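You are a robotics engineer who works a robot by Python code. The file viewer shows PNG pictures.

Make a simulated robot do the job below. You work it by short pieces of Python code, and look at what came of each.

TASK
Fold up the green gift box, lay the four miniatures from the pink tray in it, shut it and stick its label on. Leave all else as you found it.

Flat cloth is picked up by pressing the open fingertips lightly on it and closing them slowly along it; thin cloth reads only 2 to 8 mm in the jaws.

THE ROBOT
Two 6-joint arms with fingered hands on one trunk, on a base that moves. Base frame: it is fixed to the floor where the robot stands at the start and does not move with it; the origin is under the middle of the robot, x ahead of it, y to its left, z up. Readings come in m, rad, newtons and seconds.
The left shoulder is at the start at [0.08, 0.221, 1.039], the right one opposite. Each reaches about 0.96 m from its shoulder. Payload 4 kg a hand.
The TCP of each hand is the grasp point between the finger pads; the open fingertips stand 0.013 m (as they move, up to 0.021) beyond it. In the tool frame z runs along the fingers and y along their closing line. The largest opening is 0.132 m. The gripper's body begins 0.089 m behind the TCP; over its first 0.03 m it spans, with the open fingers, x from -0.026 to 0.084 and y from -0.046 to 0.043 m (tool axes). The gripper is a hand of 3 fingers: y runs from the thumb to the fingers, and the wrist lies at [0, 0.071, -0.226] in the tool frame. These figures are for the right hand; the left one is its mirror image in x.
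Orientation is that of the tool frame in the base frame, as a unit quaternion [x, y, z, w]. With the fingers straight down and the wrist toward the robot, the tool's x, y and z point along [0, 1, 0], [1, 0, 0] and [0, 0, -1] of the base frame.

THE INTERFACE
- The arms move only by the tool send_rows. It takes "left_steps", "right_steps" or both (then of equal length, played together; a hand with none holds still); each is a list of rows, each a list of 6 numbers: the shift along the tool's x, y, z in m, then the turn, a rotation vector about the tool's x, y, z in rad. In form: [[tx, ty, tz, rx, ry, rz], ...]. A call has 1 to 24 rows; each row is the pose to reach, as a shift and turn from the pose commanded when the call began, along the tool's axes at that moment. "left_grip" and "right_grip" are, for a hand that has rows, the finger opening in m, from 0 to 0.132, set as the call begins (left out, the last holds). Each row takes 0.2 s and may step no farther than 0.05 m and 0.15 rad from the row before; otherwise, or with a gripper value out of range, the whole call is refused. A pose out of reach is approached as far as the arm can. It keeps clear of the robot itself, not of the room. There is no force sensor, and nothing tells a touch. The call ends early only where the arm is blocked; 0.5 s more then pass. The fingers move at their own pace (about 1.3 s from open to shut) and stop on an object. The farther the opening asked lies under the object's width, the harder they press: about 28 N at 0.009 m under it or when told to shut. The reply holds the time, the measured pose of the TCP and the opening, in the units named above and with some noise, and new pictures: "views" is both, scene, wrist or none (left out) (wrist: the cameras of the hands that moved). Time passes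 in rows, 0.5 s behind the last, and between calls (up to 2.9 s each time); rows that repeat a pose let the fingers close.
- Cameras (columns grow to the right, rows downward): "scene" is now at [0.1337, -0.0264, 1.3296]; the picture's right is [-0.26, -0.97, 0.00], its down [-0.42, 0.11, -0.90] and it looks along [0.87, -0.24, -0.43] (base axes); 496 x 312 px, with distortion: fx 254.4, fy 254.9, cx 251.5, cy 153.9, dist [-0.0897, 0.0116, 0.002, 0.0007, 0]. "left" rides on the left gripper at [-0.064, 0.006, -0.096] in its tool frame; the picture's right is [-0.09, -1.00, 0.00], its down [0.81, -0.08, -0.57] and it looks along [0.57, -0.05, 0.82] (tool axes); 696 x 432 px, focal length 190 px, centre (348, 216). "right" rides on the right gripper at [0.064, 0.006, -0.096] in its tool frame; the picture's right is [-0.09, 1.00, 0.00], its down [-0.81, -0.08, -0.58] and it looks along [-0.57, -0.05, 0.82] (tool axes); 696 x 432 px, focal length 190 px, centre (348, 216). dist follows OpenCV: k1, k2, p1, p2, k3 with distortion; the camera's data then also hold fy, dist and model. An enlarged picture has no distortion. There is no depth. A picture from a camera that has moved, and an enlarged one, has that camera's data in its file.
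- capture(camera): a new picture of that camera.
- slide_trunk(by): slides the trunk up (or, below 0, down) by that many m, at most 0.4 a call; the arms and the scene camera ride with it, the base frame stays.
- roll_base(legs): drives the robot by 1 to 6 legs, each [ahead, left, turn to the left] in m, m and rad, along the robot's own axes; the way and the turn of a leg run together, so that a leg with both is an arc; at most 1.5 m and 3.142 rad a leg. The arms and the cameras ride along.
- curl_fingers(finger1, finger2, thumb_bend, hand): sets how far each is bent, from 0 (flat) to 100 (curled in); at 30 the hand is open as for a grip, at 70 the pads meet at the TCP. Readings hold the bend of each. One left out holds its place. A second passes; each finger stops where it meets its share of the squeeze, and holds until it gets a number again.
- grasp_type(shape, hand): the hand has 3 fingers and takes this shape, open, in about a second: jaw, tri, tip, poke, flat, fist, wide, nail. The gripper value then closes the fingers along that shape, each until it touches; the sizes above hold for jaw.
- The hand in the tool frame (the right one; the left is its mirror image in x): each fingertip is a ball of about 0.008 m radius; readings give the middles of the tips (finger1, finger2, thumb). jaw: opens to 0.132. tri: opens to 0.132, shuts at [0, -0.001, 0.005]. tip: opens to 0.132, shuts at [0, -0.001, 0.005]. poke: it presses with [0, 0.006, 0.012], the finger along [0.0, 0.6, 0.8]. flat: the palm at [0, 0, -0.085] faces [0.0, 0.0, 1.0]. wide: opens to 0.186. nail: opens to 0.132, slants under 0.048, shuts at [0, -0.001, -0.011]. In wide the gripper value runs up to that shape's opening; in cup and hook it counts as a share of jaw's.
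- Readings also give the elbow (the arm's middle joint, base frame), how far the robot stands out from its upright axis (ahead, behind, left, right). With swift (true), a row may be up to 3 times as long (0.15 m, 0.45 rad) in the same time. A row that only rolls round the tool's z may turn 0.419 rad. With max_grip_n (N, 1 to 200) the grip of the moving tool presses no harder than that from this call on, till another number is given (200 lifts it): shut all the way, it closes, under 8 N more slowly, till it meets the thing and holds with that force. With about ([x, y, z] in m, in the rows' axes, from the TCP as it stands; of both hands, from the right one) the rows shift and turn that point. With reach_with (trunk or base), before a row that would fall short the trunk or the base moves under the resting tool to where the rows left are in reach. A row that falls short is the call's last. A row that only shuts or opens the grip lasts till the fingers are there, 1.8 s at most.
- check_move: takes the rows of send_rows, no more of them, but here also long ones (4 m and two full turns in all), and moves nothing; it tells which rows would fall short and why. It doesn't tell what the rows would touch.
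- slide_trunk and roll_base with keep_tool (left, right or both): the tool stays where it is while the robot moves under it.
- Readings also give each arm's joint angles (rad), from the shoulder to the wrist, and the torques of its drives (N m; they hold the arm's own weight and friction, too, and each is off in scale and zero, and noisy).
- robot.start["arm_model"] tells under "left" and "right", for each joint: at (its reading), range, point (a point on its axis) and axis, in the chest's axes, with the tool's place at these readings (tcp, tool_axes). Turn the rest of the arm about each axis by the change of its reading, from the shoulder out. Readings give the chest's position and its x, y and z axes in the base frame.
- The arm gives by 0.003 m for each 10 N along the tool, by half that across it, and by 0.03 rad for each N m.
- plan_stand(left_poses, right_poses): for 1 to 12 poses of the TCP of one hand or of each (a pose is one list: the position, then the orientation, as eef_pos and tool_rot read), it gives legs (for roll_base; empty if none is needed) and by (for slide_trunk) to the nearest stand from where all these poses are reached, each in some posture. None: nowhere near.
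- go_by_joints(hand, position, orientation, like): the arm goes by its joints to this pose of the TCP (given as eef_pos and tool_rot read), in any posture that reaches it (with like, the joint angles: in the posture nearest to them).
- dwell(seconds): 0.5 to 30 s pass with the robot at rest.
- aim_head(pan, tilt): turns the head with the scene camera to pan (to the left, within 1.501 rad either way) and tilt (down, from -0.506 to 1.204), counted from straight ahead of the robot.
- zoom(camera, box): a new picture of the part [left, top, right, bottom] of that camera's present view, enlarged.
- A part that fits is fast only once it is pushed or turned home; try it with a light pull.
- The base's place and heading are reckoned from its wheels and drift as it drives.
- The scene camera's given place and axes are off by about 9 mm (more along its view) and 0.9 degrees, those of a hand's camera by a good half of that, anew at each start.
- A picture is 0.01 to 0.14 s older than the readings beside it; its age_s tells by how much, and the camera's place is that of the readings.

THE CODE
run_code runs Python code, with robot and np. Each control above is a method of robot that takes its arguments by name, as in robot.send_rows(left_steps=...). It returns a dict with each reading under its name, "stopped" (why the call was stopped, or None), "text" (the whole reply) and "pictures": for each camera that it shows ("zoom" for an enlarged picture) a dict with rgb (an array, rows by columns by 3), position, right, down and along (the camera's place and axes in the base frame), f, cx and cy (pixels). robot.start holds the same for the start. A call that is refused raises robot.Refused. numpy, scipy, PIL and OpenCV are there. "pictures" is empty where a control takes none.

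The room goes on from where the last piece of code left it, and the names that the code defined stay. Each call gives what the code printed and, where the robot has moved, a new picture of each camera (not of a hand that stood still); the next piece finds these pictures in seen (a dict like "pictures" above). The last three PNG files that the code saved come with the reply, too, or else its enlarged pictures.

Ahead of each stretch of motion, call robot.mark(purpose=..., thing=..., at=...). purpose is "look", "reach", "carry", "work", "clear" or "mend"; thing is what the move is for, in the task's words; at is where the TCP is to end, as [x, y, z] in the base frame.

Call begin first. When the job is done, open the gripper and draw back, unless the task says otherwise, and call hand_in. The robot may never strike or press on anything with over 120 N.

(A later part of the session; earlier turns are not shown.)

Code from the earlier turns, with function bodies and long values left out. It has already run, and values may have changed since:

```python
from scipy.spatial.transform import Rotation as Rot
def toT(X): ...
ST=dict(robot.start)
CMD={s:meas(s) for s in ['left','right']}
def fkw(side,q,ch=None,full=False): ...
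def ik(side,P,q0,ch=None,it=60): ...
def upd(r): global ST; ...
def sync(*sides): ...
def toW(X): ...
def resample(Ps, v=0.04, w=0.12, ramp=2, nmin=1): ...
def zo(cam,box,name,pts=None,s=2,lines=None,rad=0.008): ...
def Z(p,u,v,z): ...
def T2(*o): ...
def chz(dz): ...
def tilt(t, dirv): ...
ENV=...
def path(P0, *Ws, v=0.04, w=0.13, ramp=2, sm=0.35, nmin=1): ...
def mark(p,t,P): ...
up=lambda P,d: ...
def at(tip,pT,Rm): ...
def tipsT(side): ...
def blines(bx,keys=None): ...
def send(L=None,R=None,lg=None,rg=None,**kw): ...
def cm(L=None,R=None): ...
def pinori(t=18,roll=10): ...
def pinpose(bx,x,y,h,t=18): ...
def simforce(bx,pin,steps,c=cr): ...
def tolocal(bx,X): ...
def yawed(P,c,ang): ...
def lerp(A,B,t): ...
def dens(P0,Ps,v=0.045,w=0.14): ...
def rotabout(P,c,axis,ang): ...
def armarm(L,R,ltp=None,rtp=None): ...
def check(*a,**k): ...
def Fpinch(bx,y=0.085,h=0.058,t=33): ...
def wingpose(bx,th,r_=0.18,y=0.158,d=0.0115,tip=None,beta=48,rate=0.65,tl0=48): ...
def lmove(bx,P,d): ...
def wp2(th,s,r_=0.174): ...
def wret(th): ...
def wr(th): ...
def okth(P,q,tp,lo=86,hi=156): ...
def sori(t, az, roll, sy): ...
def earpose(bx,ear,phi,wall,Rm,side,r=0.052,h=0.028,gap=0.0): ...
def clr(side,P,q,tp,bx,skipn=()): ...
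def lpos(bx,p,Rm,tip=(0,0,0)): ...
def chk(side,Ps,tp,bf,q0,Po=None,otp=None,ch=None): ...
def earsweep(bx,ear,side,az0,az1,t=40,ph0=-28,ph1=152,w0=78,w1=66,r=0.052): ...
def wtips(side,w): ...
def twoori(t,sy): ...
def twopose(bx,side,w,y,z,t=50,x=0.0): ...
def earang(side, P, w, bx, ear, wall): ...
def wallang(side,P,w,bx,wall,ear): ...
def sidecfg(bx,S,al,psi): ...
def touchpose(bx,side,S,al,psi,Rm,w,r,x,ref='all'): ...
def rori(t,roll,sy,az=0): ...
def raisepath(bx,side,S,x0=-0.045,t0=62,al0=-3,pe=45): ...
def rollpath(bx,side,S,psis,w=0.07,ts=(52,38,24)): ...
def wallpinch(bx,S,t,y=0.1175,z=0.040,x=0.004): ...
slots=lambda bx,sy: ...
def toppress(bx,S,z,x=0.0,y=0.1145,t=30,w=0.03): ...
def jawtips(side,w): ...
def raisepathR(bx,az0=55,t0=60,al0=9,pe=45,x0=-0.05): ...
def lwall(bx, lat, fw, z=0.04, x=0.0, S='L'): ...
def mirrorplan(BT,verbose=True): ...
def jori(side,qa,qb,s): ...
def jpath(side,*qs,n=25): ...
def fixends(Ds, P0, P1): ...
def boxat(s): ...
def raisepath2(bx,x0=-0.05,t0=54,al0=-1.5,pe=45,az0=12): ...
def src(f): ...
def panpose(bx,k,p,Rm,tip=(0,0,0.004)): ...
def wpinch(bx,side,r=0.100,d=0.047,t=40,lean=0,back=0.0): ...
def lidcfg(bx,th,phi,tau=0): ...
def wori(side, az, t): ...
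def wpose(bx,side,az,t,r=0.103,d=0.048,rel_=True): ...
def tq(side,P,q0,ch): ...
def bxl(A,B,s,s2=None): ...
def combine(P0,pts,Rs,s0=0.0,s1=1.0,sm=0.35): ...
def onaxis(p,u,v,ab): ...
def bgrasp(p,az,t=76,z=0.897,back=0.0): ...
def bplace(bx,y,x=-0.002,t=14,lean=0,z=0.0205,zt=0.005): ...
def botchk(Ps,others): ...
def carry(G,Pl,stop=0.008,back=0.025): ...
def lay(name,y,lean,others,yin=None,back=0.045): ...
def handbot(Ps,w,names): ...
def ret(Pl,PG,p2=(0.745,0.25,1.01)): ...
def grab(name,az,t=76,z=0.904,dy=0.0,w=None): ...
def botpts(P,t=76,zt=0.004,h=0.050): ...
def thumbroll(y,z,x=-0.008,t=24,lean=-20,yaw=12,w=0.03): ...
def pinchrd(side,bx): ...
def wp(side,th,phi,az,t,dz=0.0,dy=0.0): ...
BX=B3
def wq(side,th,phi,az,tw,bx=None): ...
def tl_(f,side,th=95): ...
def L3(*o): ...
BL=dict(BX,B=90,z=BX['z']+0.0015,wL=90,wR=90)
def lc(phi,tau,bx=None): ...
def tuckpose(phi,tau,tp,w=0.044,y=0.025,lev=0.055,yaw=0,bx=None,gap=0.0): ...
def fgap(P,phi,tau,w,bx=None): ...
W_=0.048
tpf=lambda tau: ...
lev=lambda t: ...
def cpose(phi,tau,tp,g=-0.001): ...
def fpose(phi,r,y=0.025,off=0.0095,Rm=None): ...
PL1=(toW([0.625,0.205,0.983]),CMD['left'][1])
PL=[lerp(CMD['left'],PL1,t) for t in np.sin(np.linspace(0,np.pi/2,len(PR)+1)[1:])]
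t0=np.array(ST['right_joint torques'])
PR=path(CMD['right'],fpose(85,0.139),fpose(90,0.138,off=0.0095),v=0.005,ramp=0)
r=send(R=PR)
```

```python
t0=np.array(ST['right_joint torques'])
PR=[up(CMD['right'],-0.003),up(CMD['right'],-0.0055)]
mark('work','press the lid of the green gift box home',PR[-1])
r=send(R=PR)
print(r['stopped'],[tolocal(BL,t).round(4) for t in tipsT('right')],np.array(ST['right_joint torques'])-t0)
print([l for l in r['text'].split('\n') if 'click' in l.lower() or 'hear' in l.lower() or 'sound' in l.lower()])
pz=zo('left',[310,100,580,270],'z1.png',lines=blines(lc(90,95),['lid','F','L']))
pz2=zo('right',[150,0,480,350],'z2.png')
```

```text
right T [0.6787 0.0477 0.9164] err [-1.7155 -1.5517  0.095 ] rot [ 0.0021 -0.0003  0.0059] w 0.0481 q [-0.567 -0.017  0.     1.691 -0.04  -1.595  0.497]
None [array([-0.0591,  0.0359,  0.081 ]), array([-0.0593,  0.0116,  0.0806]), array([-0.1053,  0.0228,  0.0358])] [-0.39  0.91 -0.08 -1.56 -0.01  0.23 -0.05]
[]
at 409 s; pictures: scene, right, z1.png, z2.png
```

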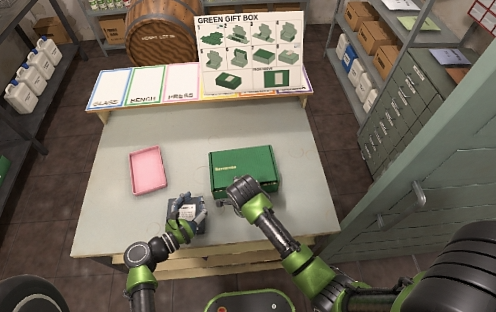

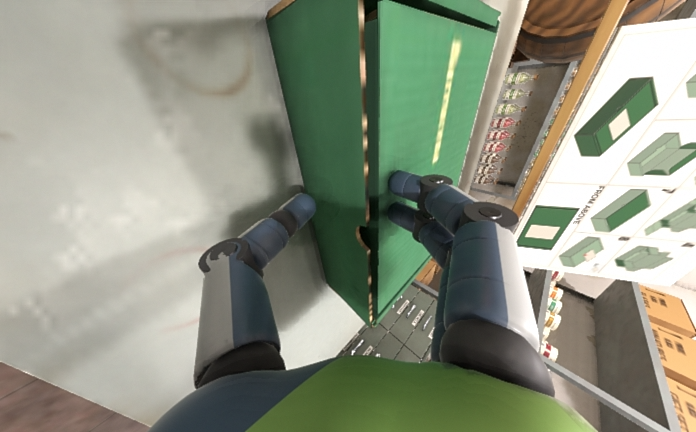

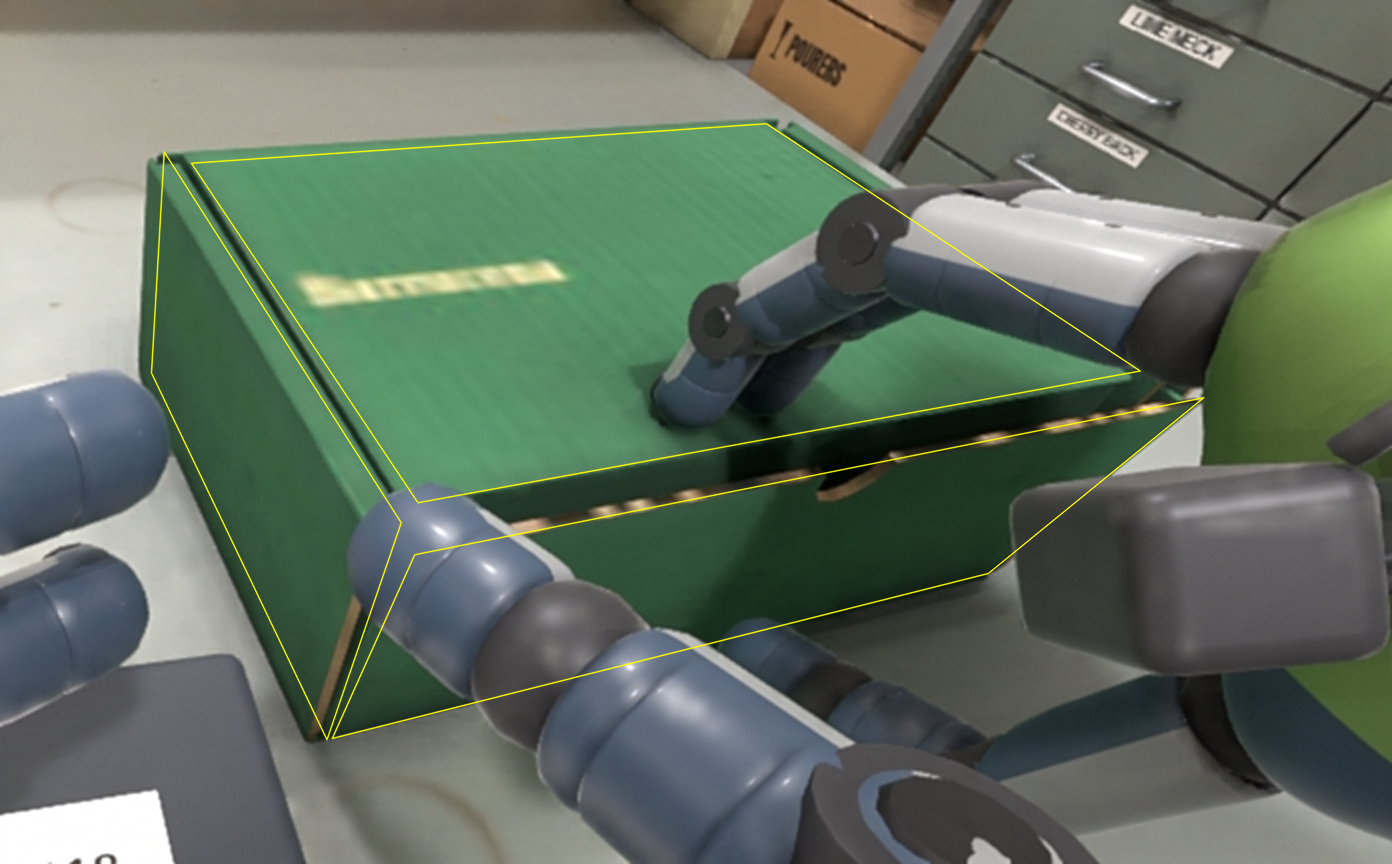

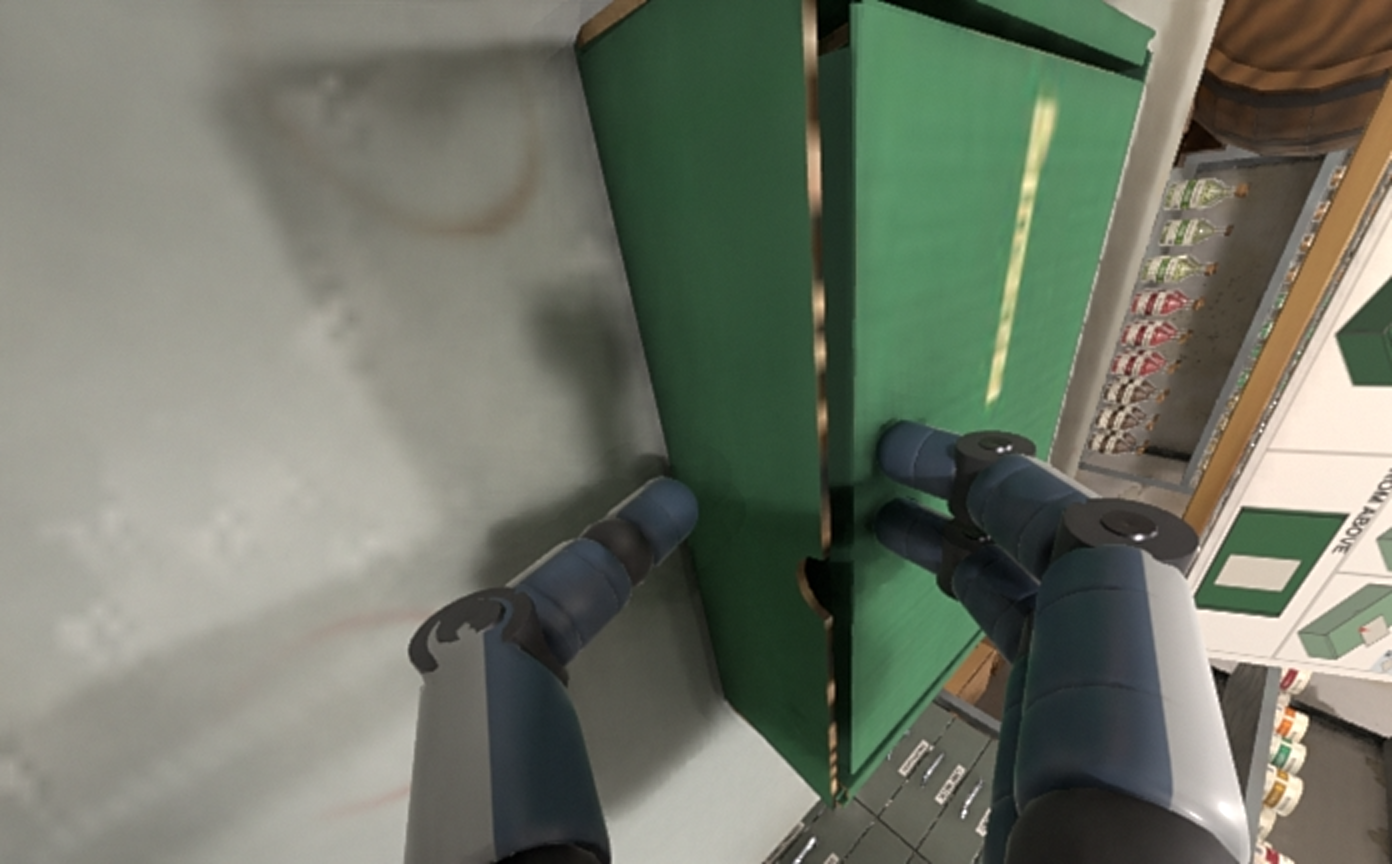

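```python
pa=zo('left',[200,220,500,432],'z1.png')
pb=zo('scene',[150,180,230,250],'z2.png')
pc=zo('scene',[250,40,310,95],'z3.png')
```

```text
at 409 s; pictures: z1.png, z2.png, z3.png
```

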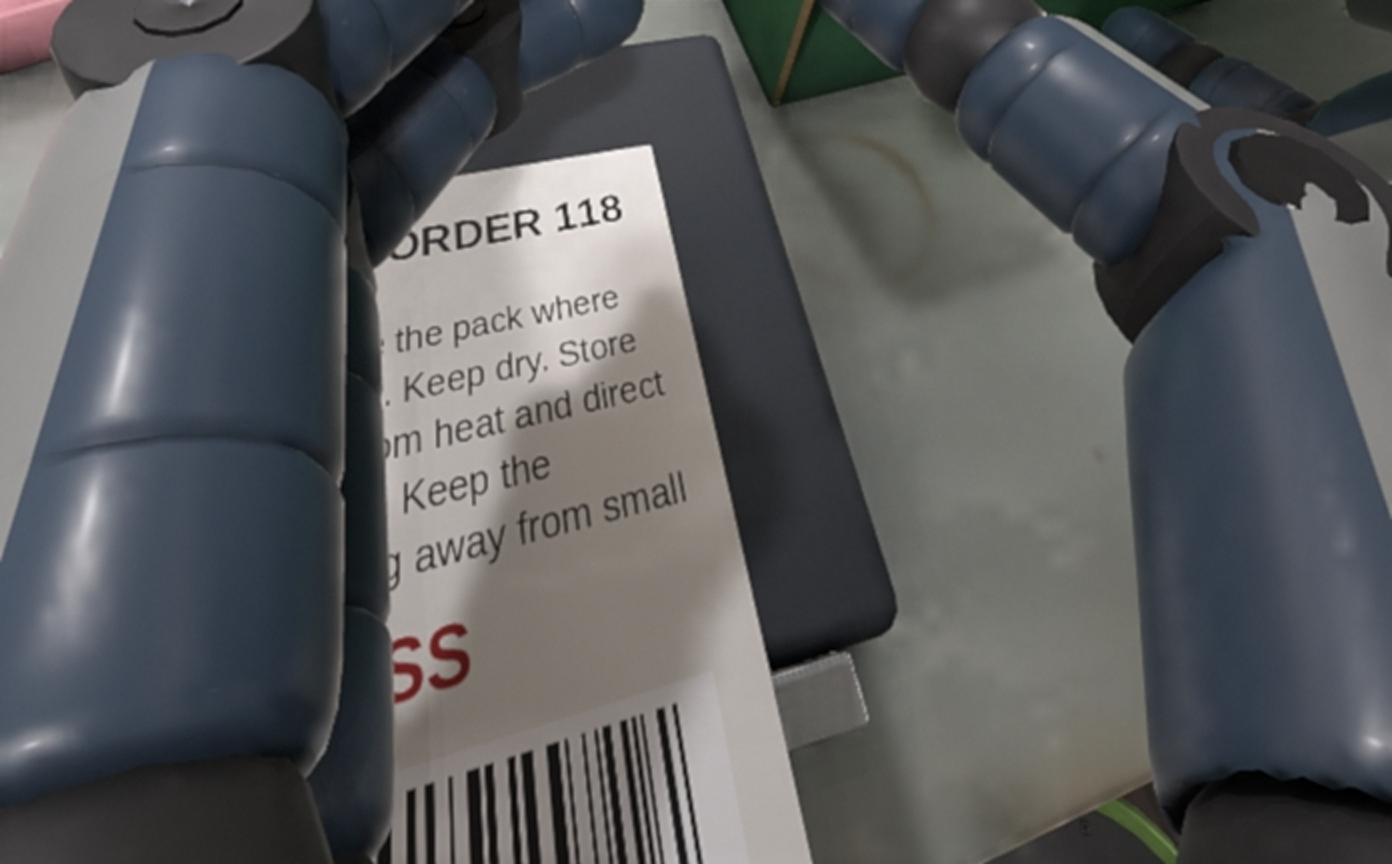

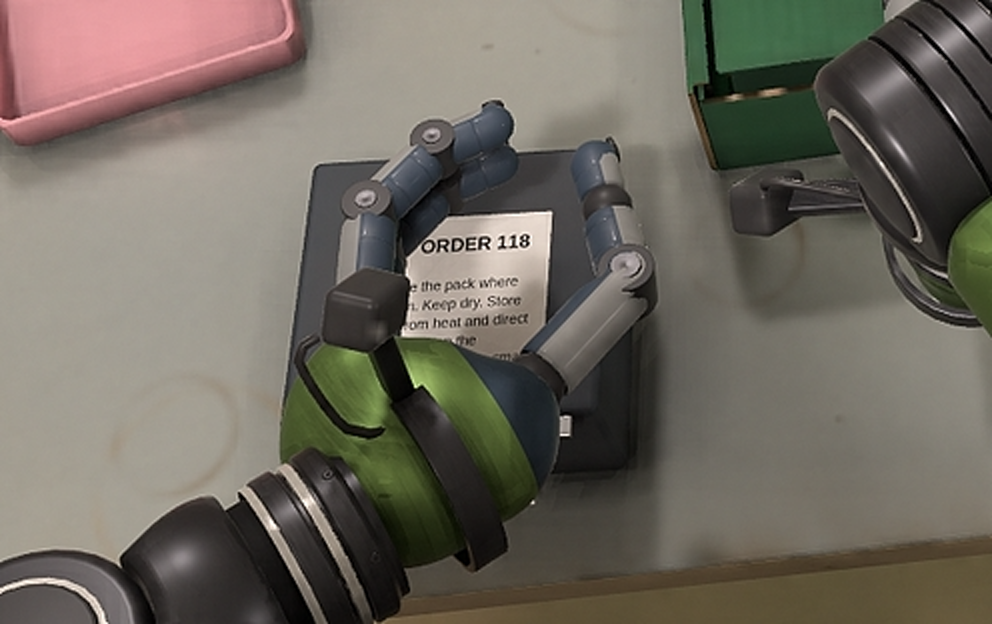

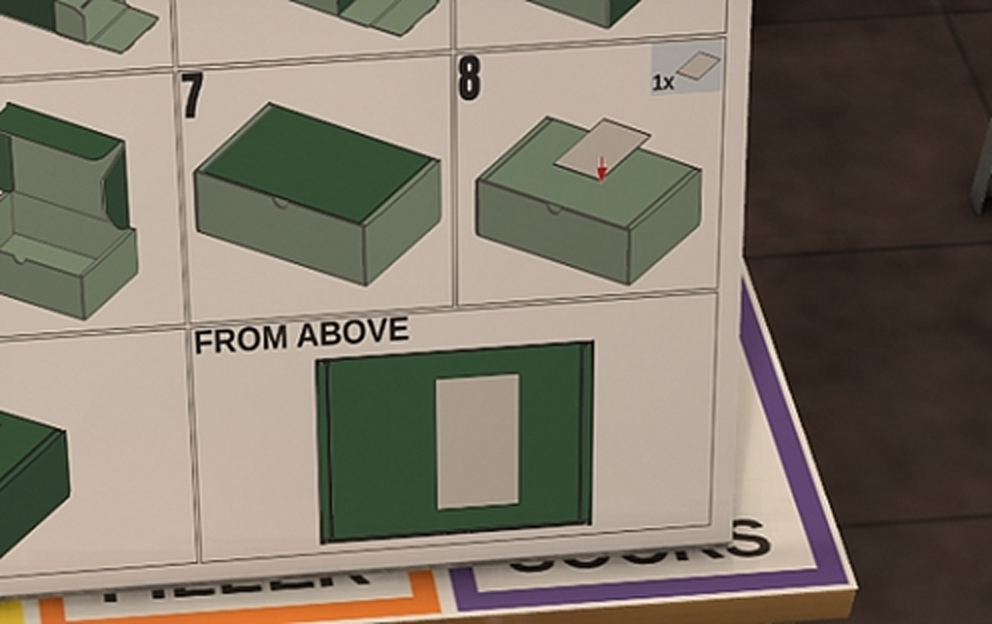

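```python
print('label far right',T2((pa,651,146),(pb,552,212)))
print('bar front right',T2((pa,867,718),(pb,571,436)))
print('bar back right',T2((pa,850,655),(pb,571,417)))
print('printer far right',T2((pa,715,38),(pb,600,152)))
for z in (0.921,):
    print(Z(pa,651,146,z),Z(pa,806,860,z),Z(pa,460,174,z),Z(pa,867,718,z),Z(pa,850,655,z),Z(pa,790,748,z))
```

```text
label far right (array([0.6345, 0.2048, 0.925 ]), array([0.0005, 0.0005]))
bar front right (array([0.5438, 0.196 , 0.9247]), array([0.0003, 0.0003]))
bar back right (array([0.5506, 0.196 , 0.9258]), array([0.0004, 0.0004]))
printer far right (array([0.6559, 0.1853, 0.9295]), array([0.0001, 0.0001]))
[0.6371 0.2042 0.921 ] [0.5331 0.2085 0.921 ] [0.6392 0.2434 0.921 ] [0.5432 0.1954 0.921 ] [0.55   0.1951 0.921 ] [0.5433 0.2069 0.921 ]
at 409 s; pictures: none, as the robot has not moved
```

```python
qL=np.array(ST['left_joint angles'])
def chs(da=0,db=0,dz=0):
    c=chz(dz)
    return c
print(chz(0.0))
for hd in (-2,-20,15):
  for t in (90,80,70):
    d=(np.cos(np.radians(hd)),np.sin(np.radians(hd)))
    for da,dz in ((0,0),(0,0.08),(0.1,0),(0.15,0)):
        P=at([0,0,0.005],[0.533+da,0.248,0.925-dz],tilt(t,d))
        best=None
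        for q0 in (qL,[0.1,-0.4,0,1.5,0,-1.0,0],[0.3,-0.4,0,1.5,0.5,-1.5,0]):
            q,e=ik('left',P,q0)
            if best is None or e<best[1]-1e-4: best=(q,e)
        print(hd,t,da,dz,best[0].round(2),round(best[1],4))
```

```text
(array([0.1826, 0.0136, 1.5038]), array([[ 0.9656,  0.2599,  0.0008],
       [-0.2599,  0.9656,  0.0001],
       [-0.0008, -0.0003,  1.    ]]))
-2 90 0 0 [-0.44 -0.73  0.    1.78 -0.97 -0.38  1.21] 0.0
-2 90 0 0.08 [-0.44 -0.58  0.    1.43  1.63  0.31 -1.36] 0.0
-2 90 0.1 0 [-0.16 -0.51  0.    1.7  -0.29 -0.33  0.36] 0.0
-2 90 0.15 0 [-0.12 -0.39  0.    1.63 -0.18 -0.37  0.22] 0.0
-2 80 0 0 [-0.35 -0.75  0.    1.92 -0.41 -0.53  0.61] 0.0
-2 80 0 0.08 [-0.35 -0.63  0.    1.6  -0.61 -0.36  0.83] 0.0
-2 80 0.1 0 [-0.14 -0.52  0.    1.83 -0.12 -0.62  0.19] 0.0
-2 80 0.15 0 [-0.11 -0.39  0.    1.75 -0.08 -0.67  0.12] 0.0
-2 70 0 0 [-0.28 -0.74  0.    2.03 -0.17 -0.79  0.33] 0.0
-2 70 0 0.08 [-0.28 -0.64  0.    1.74 -0.22 -0.6   0.39] 0.0
-2 70 0.1 0 [-0.13 -0.49  0.    1.92 -0.06 -0.91  0.12] 0.0
-2 70 0.15 0 [-0.1  -0.36  0.    1.84 -0.04 -0.96  0.09] 0.0
-20 90 0 0 [ 0.63 -0.68  0.    1.77  1.04 -0.82 -1.62] 0.0
-20 90 0 0.08 [ 0.63 -0.54  0.    1.42  1.23 -0.74 -1.89] 0.0
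-20 90 0.1 0 [ 0.28 -0.47  0.    1.68  0.86 -0.63 -1.19] 0.0
-20 90 0.15 0 [ 0.22 -0.35  0.    1.6   0.79 -0.62 -1.07] 0.0
-20 80 0 0 [ 0.48 -0.71  0.    1.91  0.7  -0.82 -1.22] 0.0
-20 80 0 0.08 [ 0.48 -0.59  0.    1.59  0.86 -0.68 -1.43] 0.0
-20 80 0.1 0 [ 0.23 -0.48  0.    1.81  0.52 -0.79 -0.84] 0.0
-20 80 0.15 0 [ 0.18 -0.35  0.    1.73  0.47 -0.8  -0.76] 0.0
-20 70 0 0 [ 0.33 -0.71  0.    2.02  0.4  -0.93 -0.85] 0.0
-20 70 0 0.08 [ 0.33 -0.61  0.    1.72  0.47 -0.75 -0.96] 0.0
-20 70 0.1 0 [ 0.17 -0.46  0.    1.9   0.3  -1.   -0.62] 0.0
-20 70 0.15 0 [ 0.14 -0.33  0.    1.81  0.27 -1.03 -0.57] 0.0
15 90 0 0 [-1.   -0.61  0.    1.74 -0.98 -1.07  1.74] 0.0
15 90 0 0.08 [-1.   -0.48  0.    1.4  -1.1  -0.96  1.96] 0.0
15 90 0.1 0 [-0.52 -0.44  0.    1.66 -0.91 -0.76  1.33] 0.0
15 90 0.15 0 [-0.41 -0.33  0.    1.59 -0.84 -0.7   1.19] 0.0
15 80 0 0 [-0.87 -0.65  0.    1.89 -0.74 -1.04  1.46] 0.0
15 80 0 0.08 [-0.87 -0.54  0.    1.57 -0.84 -0.9   1.64] 0.0
15 80 0.1 0 [-0.47 -0.45  0.    1.79 -0.59 -0.87  1.01] 0.0
15 80 0.15 0 [-0.37 -0.34  0.    1.71 -0.53 -0.86  0.88] 0.0
15 70 0 0 [-0.71 -0.66  0.    2.   -0.48 -1.08  1.15] 0.0
15 70 0 0.08 [-0.71 -0.57  0.    1.71 -0.55 -0.91  1.27] 0.0
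15 70 0.1 0 [-0.39 -0.43  0.    1.89 -0.36 -1.06  0.77] 0.0
15 70 0.15 0 [-0.32 -0.31  0.    1.8  -0.32 -1.06  0.68] 0.0
at 409 s; pictures: none, as the robot has not moved
```

```python
def hdg(h): return (np.cos(np.radians(h)),np.sin(np.radians(h)))
P0=CMD['right']
W1=(toW(toT(P0[0])+[-0.008,-0.01,0.055]),P0[1])
W2=(toW([0.70,-0.10,1.015]),tilt(52,hdg(28)))
PR=path(P0,W1,W2,v=0.03,w=0.12)
chk('right',PR,jawtips('right',W_),lc(90,95),ST['right_joint angles'])
if cm(R=PR):
    mark('clear','lid of the green gift box',PR[-1])
    r=send(R=PR,rg=0.02)
    pz=zo('left',[310,100,580,270],'z1.png',lines=blines(lc(90,95),['lid','F','L']))
    pz2=zo('scene',[195,130,295,215],'z2.png')
```

```text
n 9 err 0.0000 marg 0.26 q [ 0.   -0.11  0.    2.03  0.1  -1.74 -0.47] {'F': (0.012, 0, 23), 'lid': (0.003, 0, 7), 'tuck': (0.009, 0, 7), 'ARM': (0.031, 0, 29)}
CM: every row is in reach
right T [ 0.6988 -0.0998  1.014 ] err [-1.1565  0.205  -1.    ] rot [ 0.0055 -0.0006  0.0025] w 0.0192 q [ 0.007 -0.117  0.     2.033  0.108 -1.73  -0.475]
at 412 s; pictures: scene, right, z1.png, z2.png
```

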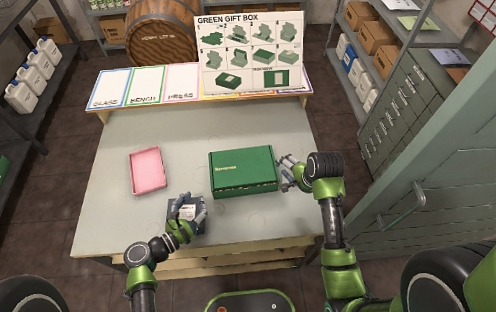

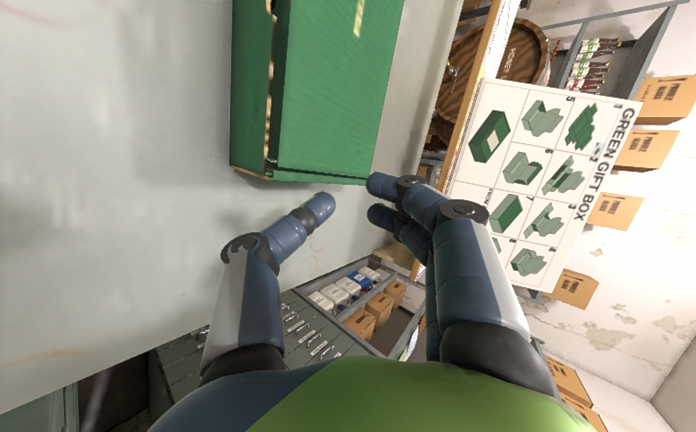

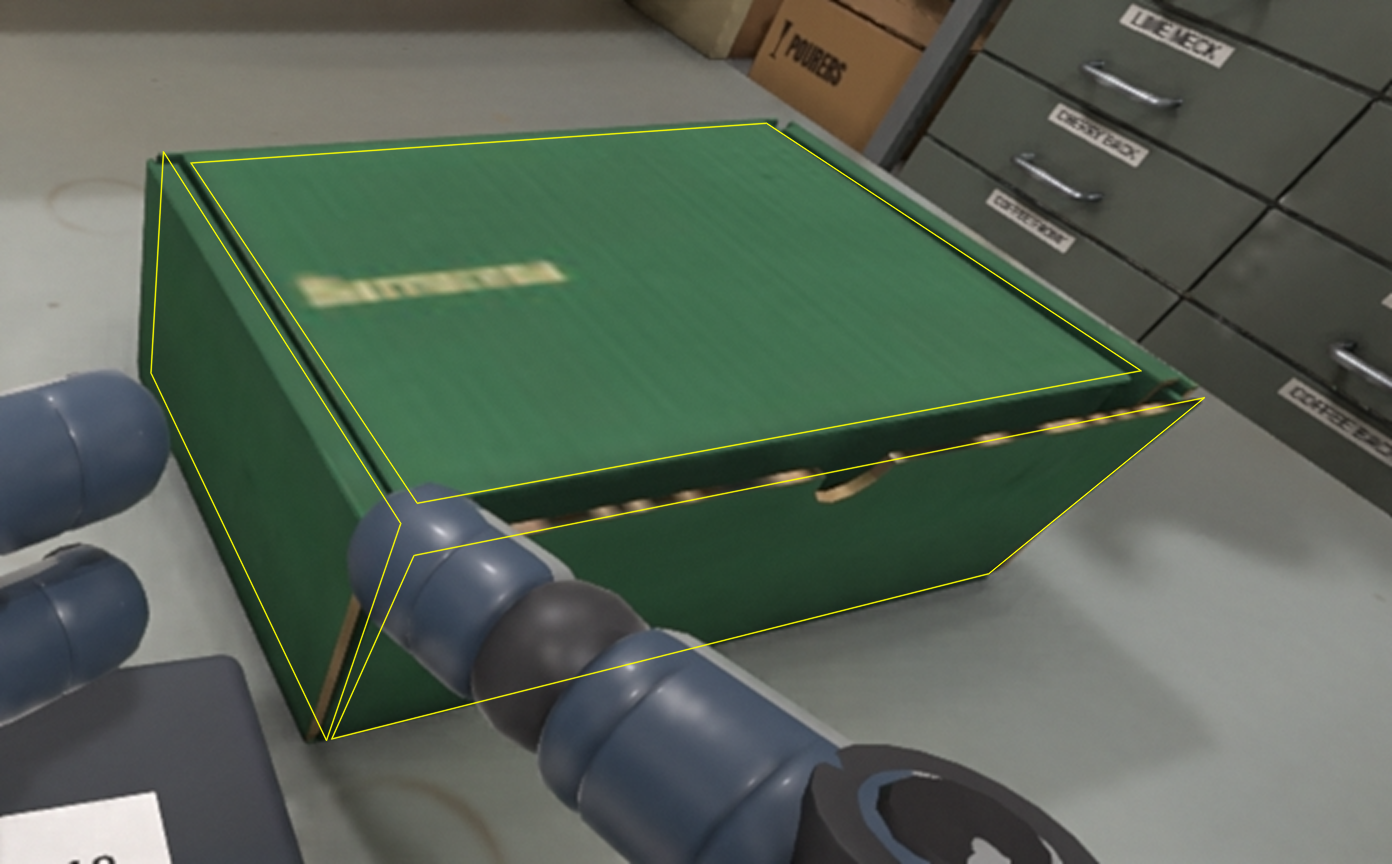

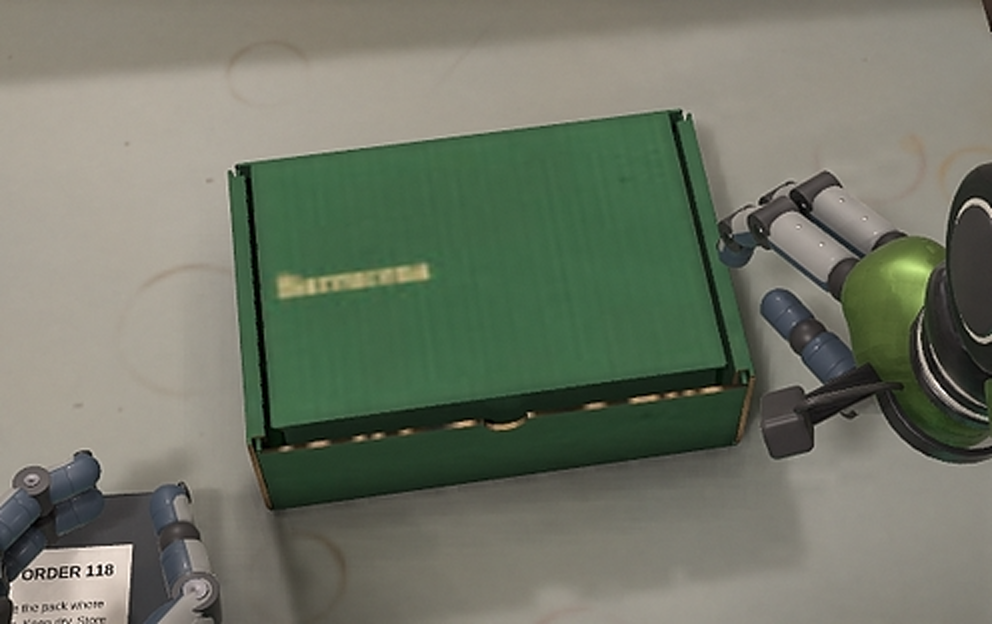

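```python
pz3=zo('right',[215,0,415,200],'z3.png')
pz4=zo('right',[220,130,310,195],'z4.png')
for n,o in dict(lidFR=((pz,1128,379),(pz2,726,366)),lidBR=((pz,778,121),(pz2,680,111)),lidBL=((pz,186,155),(pz2,248,165)),Fbl=((pz,312,742),(pz2,268,509)),Fbr=((pz,990,574),(pz2,736,444)),Ftr=((pz,1197,396),(pz2,750,382)),notch=((pz,828,500),(pz2,506,429))).items():
    X,e=T2(*o);print(n,tolocal(BX,X).round(4),e)
```

```text
lidFR [-0.0729 -0.1111  0.0746] [0.0008 0.0008]
lidBR [ 0.081  -0.1191  0.0775] [0.0008 0.0008]
lidBL [0.0799 0.1135 0.0805] [0.0004 0.0004]
Fbl [-0.0803  0.1248  0.0013] [0.0003 0.0003]
Fbr [-0.0814 -0.1214  0.0001] [0.001 0.001]
Ftr [-0.0847 -0.1205  0.0765] [0.0006 0.0006]
notch [-0.0852  0.0011  0.0652] [0.0007 0.0007]
at 412 s; pictures: z3.png, z4.png
```

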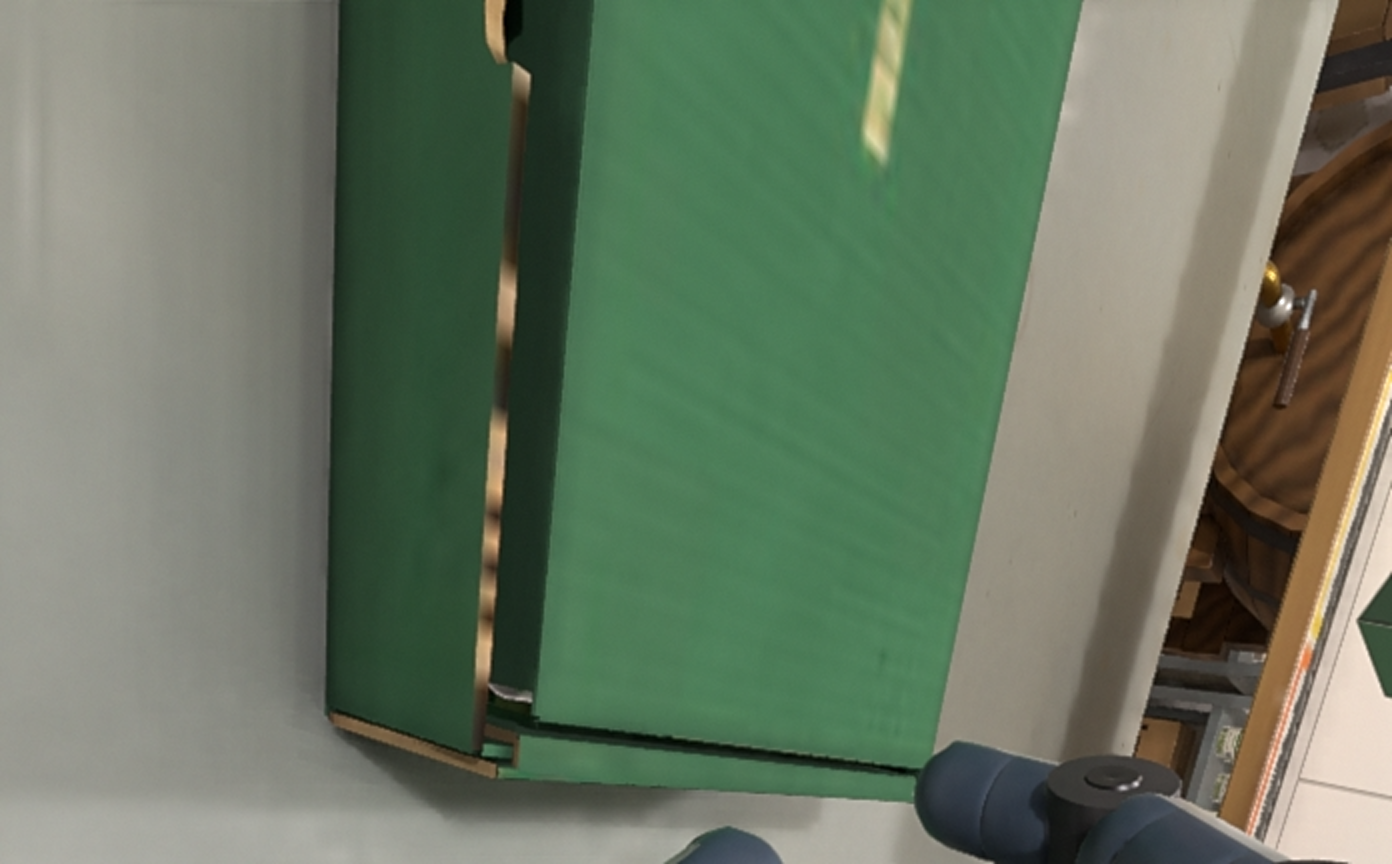

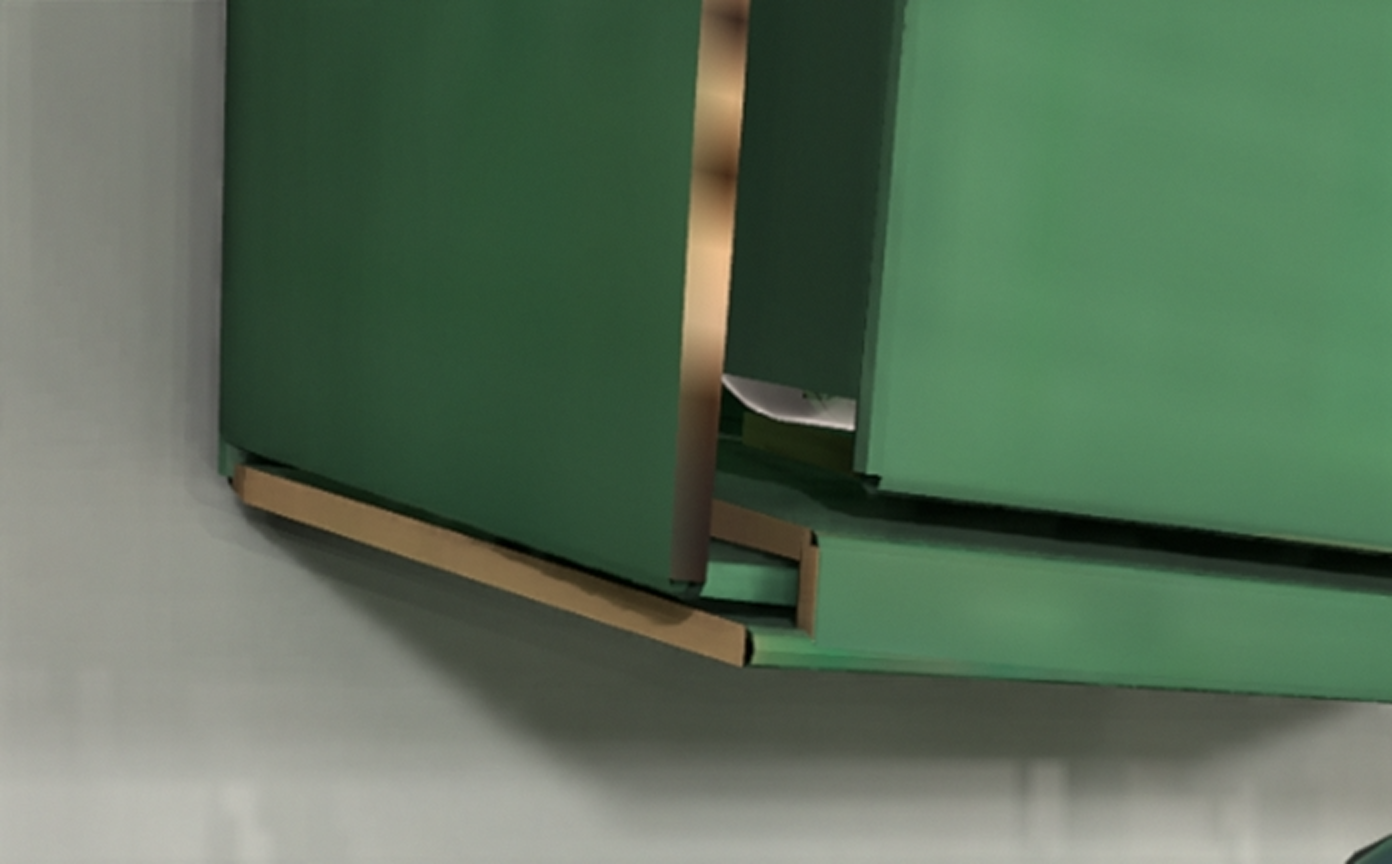

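```python
Xl=toT(CMD['left'][0])+[-0.11,0,0]
robot.mark(purpose='reach',thing='label',at=[float(x) for x in toW(Xl)])
r=robot.roll_base(legs=[[-0.11,0,0]]);upd(r);sync('left','right')
print(r['stopped'],ST['robot x, y, heading'],toT(CMD['left'][0]),toT(CMD['right'][0]),ST['chest position'])
pb=zo('scene',[150,150,230,220],'z2.png')
pa=zo('left',[200,150,500,400],'z1.png')
pz2=zo('scene',[195,105,295,190],'z3.png',lines=blines(lc(90,95),['lid','F']))
```

```text
None [0.0716, 0.0412, -0.265] [0.5182 0.199  0.9849] [ 0.5872 -0.1021  1.0124] [0.0763, 0.0423, 1.5044]
at 414 s; pictures: scene, right, left, z2.png, z1.png, z3.png
```

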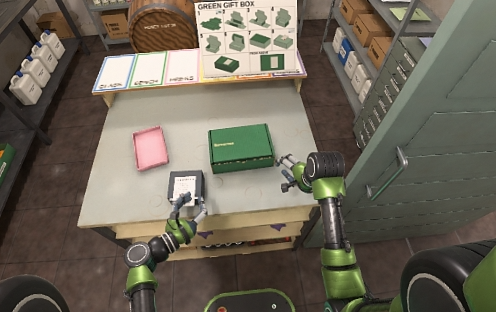

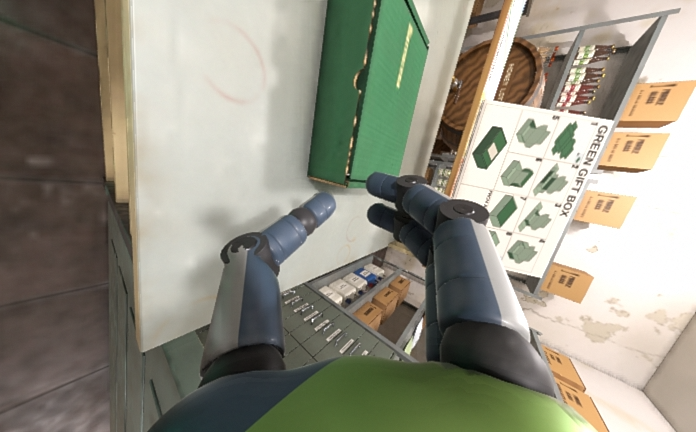

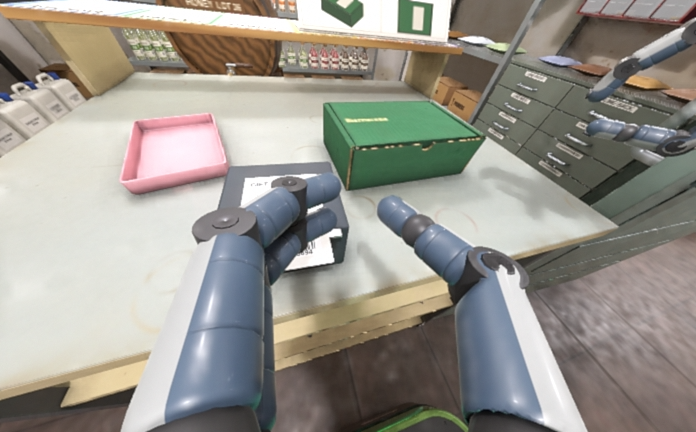

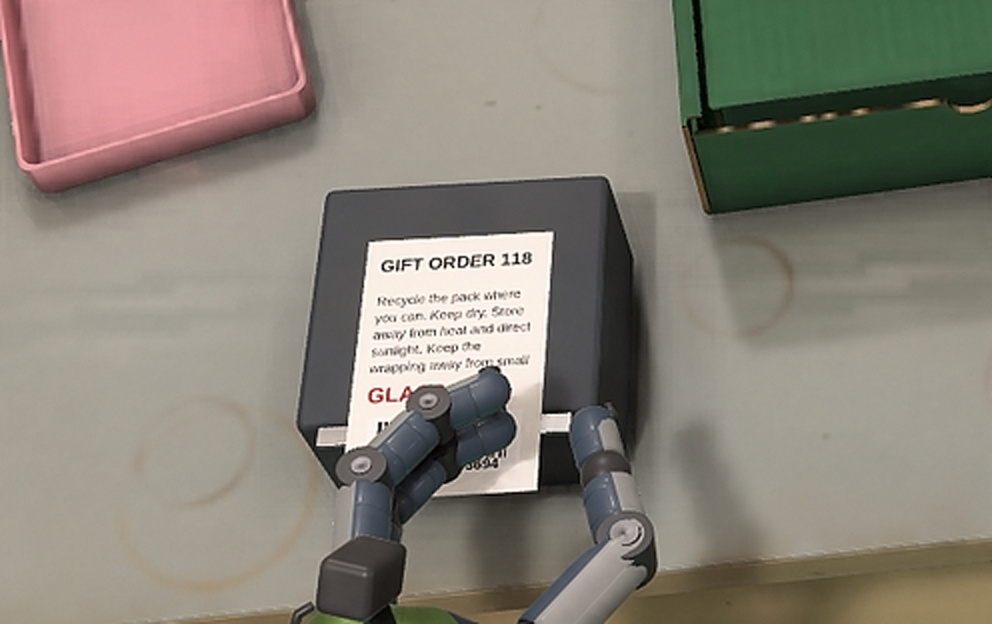

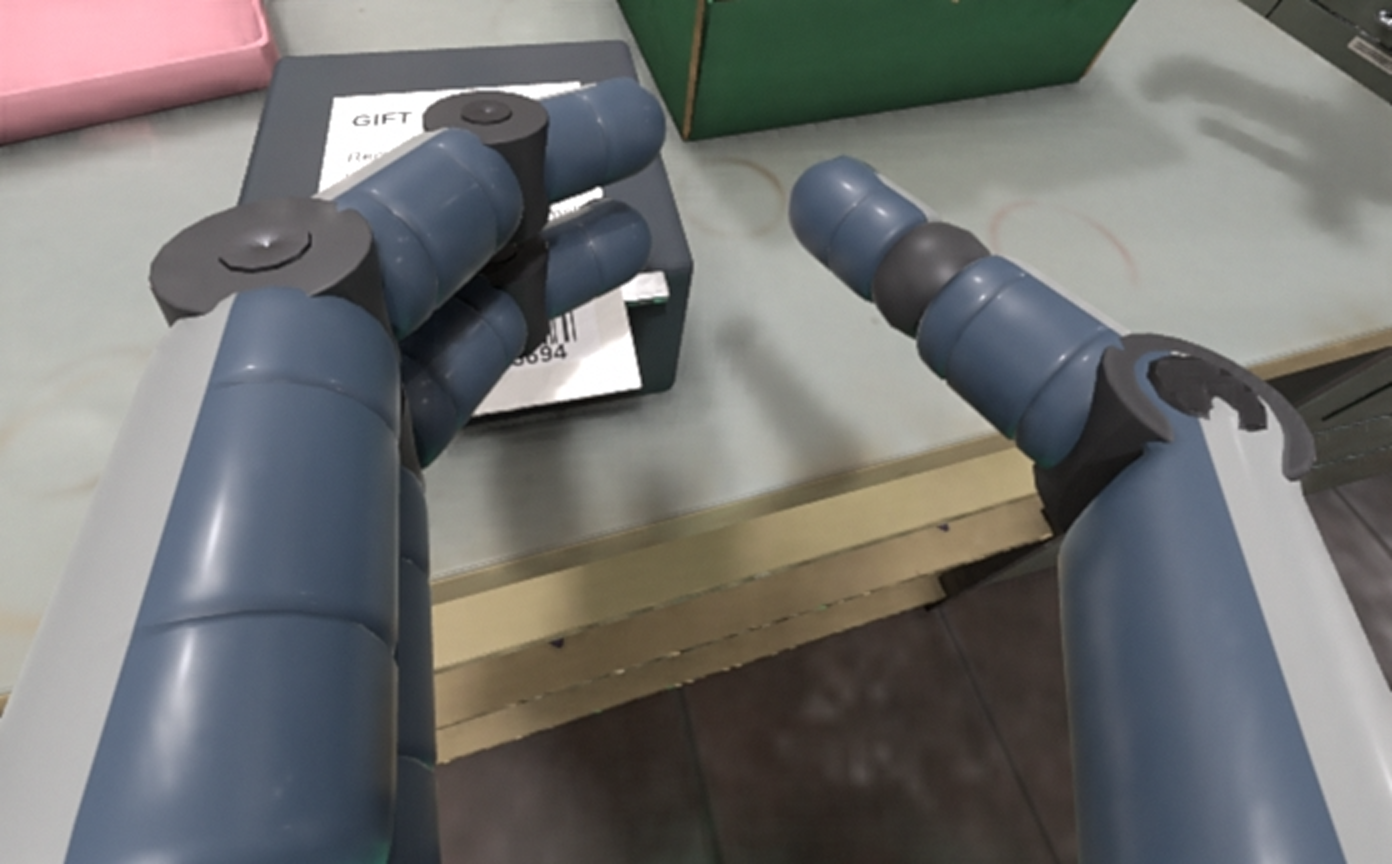

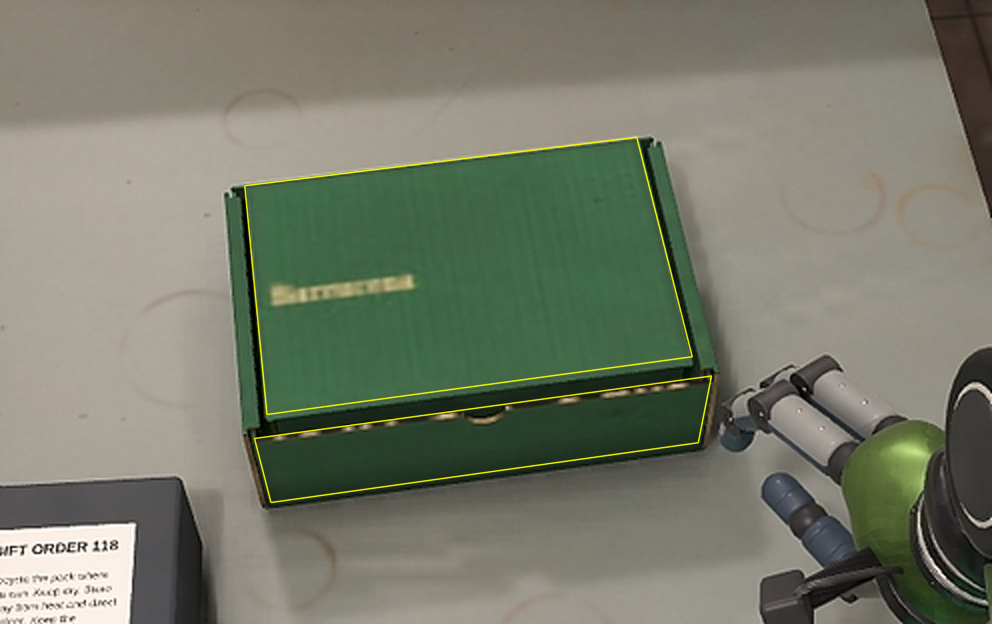

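```python
LB={}
for n,o in dict(nr=((pa,641,389),(pb,538,490)),fl=((pa,333,97),(pb,368,241)),fr=((pa,580,82),(pb,553,231)),barF=((pa,668,296),(pb,571,430)),barB=((pa,663,272),(pb,571,412)),Fbl=((pa,686,141),(pb,708,213))).items():
    X,e=T2(*o);LB[n]=X;print(n,X.round(4),e)
X,e=T2((pa,686,141),(pz2,265,508));print(tolocal(BX,X).round(4),e)
X,e=T2((pa,1083,80),(pz2,704,448));print(tolocal(BX,X).round(4),e)
print(Z(pa,473,416,0.925),Z(pb,440,494,0.925),Z(pb,538,490,0.925),Z(pb,368,241,0.925),Z(pb,553,231,0.925),Z(pb,346,450,0.925))
```

```text
nr [0.5212 0.209  0.9181] [0.0002 0.0002]
fl [0.6328 0.2806 0.9303] [0.0018 0.0018]
fr [0.6325 0.2047 0.9271] [0.0012 0.0012]
barF [0.5445 0.1962 0.9209] [0.0003 0.0003]
barB [0.5514 0.196  0.9227] [0.0003 0.0003]
Fbl [0.6779 0.1482 0.8515] [0.0012 0.0012]
[-0.0807  0.124  -0.0015] [0.0014 0.0014]
[-0.0836 -0.1224 -0.0002] [0.0003 0.0003]
[0.5195 0.248  0.925 ] [0.5206 0.2455 0.925 ] [0.5184 0.2077 0.925 ] [0.6359 0.2803 0.925 ] [0.6329 0.2039 0.925 ] [0.5428 0.283  0.925 ]
at 414 s; pictures: none, as the robot has not moved
```

```python
ENV['label']=([0.52,0.207,0.917],[0.636,0.286,0.928]);ENV['bar']=([0.543,0.195,0.915],[0.553,0.296,0.924])
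RLb=tilt(86,hdg(-2.2))
Ppre=at([0,0,0.005],[0.497,0.248,0.920],RLb)
P0=CMD['left']
PLd=combine(P0,[toW([0.492,0.232,0.975]),Ppre[0]],[P0[1],RLb],0.0,0.85)
PL=resample([P0]+PLd,0.03,0.13,2,1)
chk('left',PL,jawtips('left',0.034),lc(90,95),ST['left_joint angles'])
ok=cm(L=PL)
if ok:
    mark('reach','label',PL[-1])
    r=send(L=PL,lg=0.034)
    print(tipsT('left'))
    pa=zo('left',[250,110,450,290],'z1.png')
    pb=zo('scene',[150,160,230,230],'z2.png')
```

```text
n 15 err 0.0000 marg 0.55 q [-0.18 -0.57  0.    1.76 -0.26 -0.41  0.34] {'label': (0.018, 14, 15), 'ARM': (0.228, 0, 19)}
CM: left hand would fall short: row 2, 3, 4, 5, 6, 7, 8, 9, 10, 11, 12, 13 (row 2: the arm would meet the robot's body; short by 0.005 m and 0.087 rad; another posture of the arm reaches the last pose; with reach_with the robot looks for a place from which the rows are in reach)
at 414 s; pictures: scene
```

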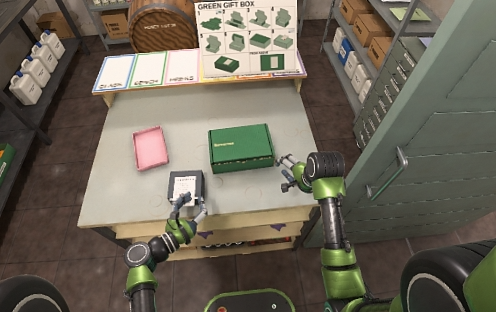

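```python
q0=np.array(ST['left_joint angles']);q=q0
for P in PL:
    q,e=ik('left',P,q);print(q.round(2),toT(fkw('left',q,None,True)[2][3]).round(3))
q1,e=ik('left',Ppre,q);
Pm=at([0,0,0.005],[0.503,0.235,0.965],tilt(84,hdg(-2.2))@Rot.from_rotvec([0,0,np.radians(-25)]).as_matrix())
for sgn in (1,-1):
    Pm=at([0,0,0.005],[0.503,0.232,0.968],tilt(84,hdg(-2.2))@Rot.from_rotvec([0,0,np.radians(30*sgn)]).as_matrix())
    print(sgn,ik('left',Pm,(q0+q1)/2))
Ds=fixends(jpath('left',q0,q1),CMD['left'],Ppre)
print(np.array([toT(P[0]) for P in Ds[::5]]).round(3))
```

```text
[ 0.26 -0.47  0.    1.82  1.42 -1.22 -0.03] [0.011 0.247 1.153]
[ 0.26 -0.48  0.    1.84  1.36 -1.2  -0.06] [0.006 0.246 1.154]
[ 0.25 -0.5   0.    1.88  1.27 -1.16 -0.1 ] [-0.001  0.245  1.157]
[ 0.24 -0.52  0.    1.91  1.18 -1.12 -0.14] [-0.008  0.244  1.161]
[ 0.23 -0.54  0.    1.93  1.09 -1.07 -0.18] [-0.016  0.245  1.164]
[ 0.21 -0.56  0.    1.95  1.01 -1.01 -0.22] [-0.024  0.247  1.167]
[ 0.18 -0.58  0.    1.96  0.92 -0.94 -0.24] [-0.03   0.251  1.17 ]
[ 0.14 -0.59  0.    1.96  0.82 -0.85 -0.26] [-0.035  0.257  1.173]
[ 0.08 -0.6   0.    1.95  0.71 -0.76 -0.24] [-0.039  0.266  1.174]
[ 0.02 -0.61  0.    1.93  0.57 -0.67 -0.19] [-0.041  0.277  1.175]
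[-0.04 -0.6   0.    1.91  0.39 -0.58 -0.1 ] [-0.04   0.289  1.175]
[-0.11 -0.6   0.    1.88  0.17 -0.51  0.05] [-0.038  0.301  1.174]
[-0.17 -0.59  0.    1.84 -0.11 -0.46  0.25] [-0.034  0.312  1.172]
[-0.2  -0.58  0.    1.8  -0.28 -0.43  0.37] [-0.029  0.315  1.17 ]
[-0.18 -0.57  0.    1.76 -0.26 -0.41  0.34] [-0.027  0.312  1.169]
1 (array([-0.4966, -0.5627,  0.    ,  1.9056, -0.8696, -0.907 ,  0.5989]), 4.2682421633112655e-08)
-1 (array([-0.0279, -0.6042,  0.    ,  1.9245,  0.6364, -0.5791, -0.1406]), 6.102519574847439e-06)
[[0.518 0.199 0.985]
 [0.51  0.202 0.947]
 [0.501 0.211 0.917]
 [0.494 0.224 0.894]
 [0.488 0.238 0.879]
 [0.485 0.252 0.873]
 [0.485 0.263 0.874]
 [0.486 0.269 0.881]
 [0.489 0.268 0.893]
 [0.491 0.26  0.908]]
at 414 s; pictures: none, as the robot has not moved
```

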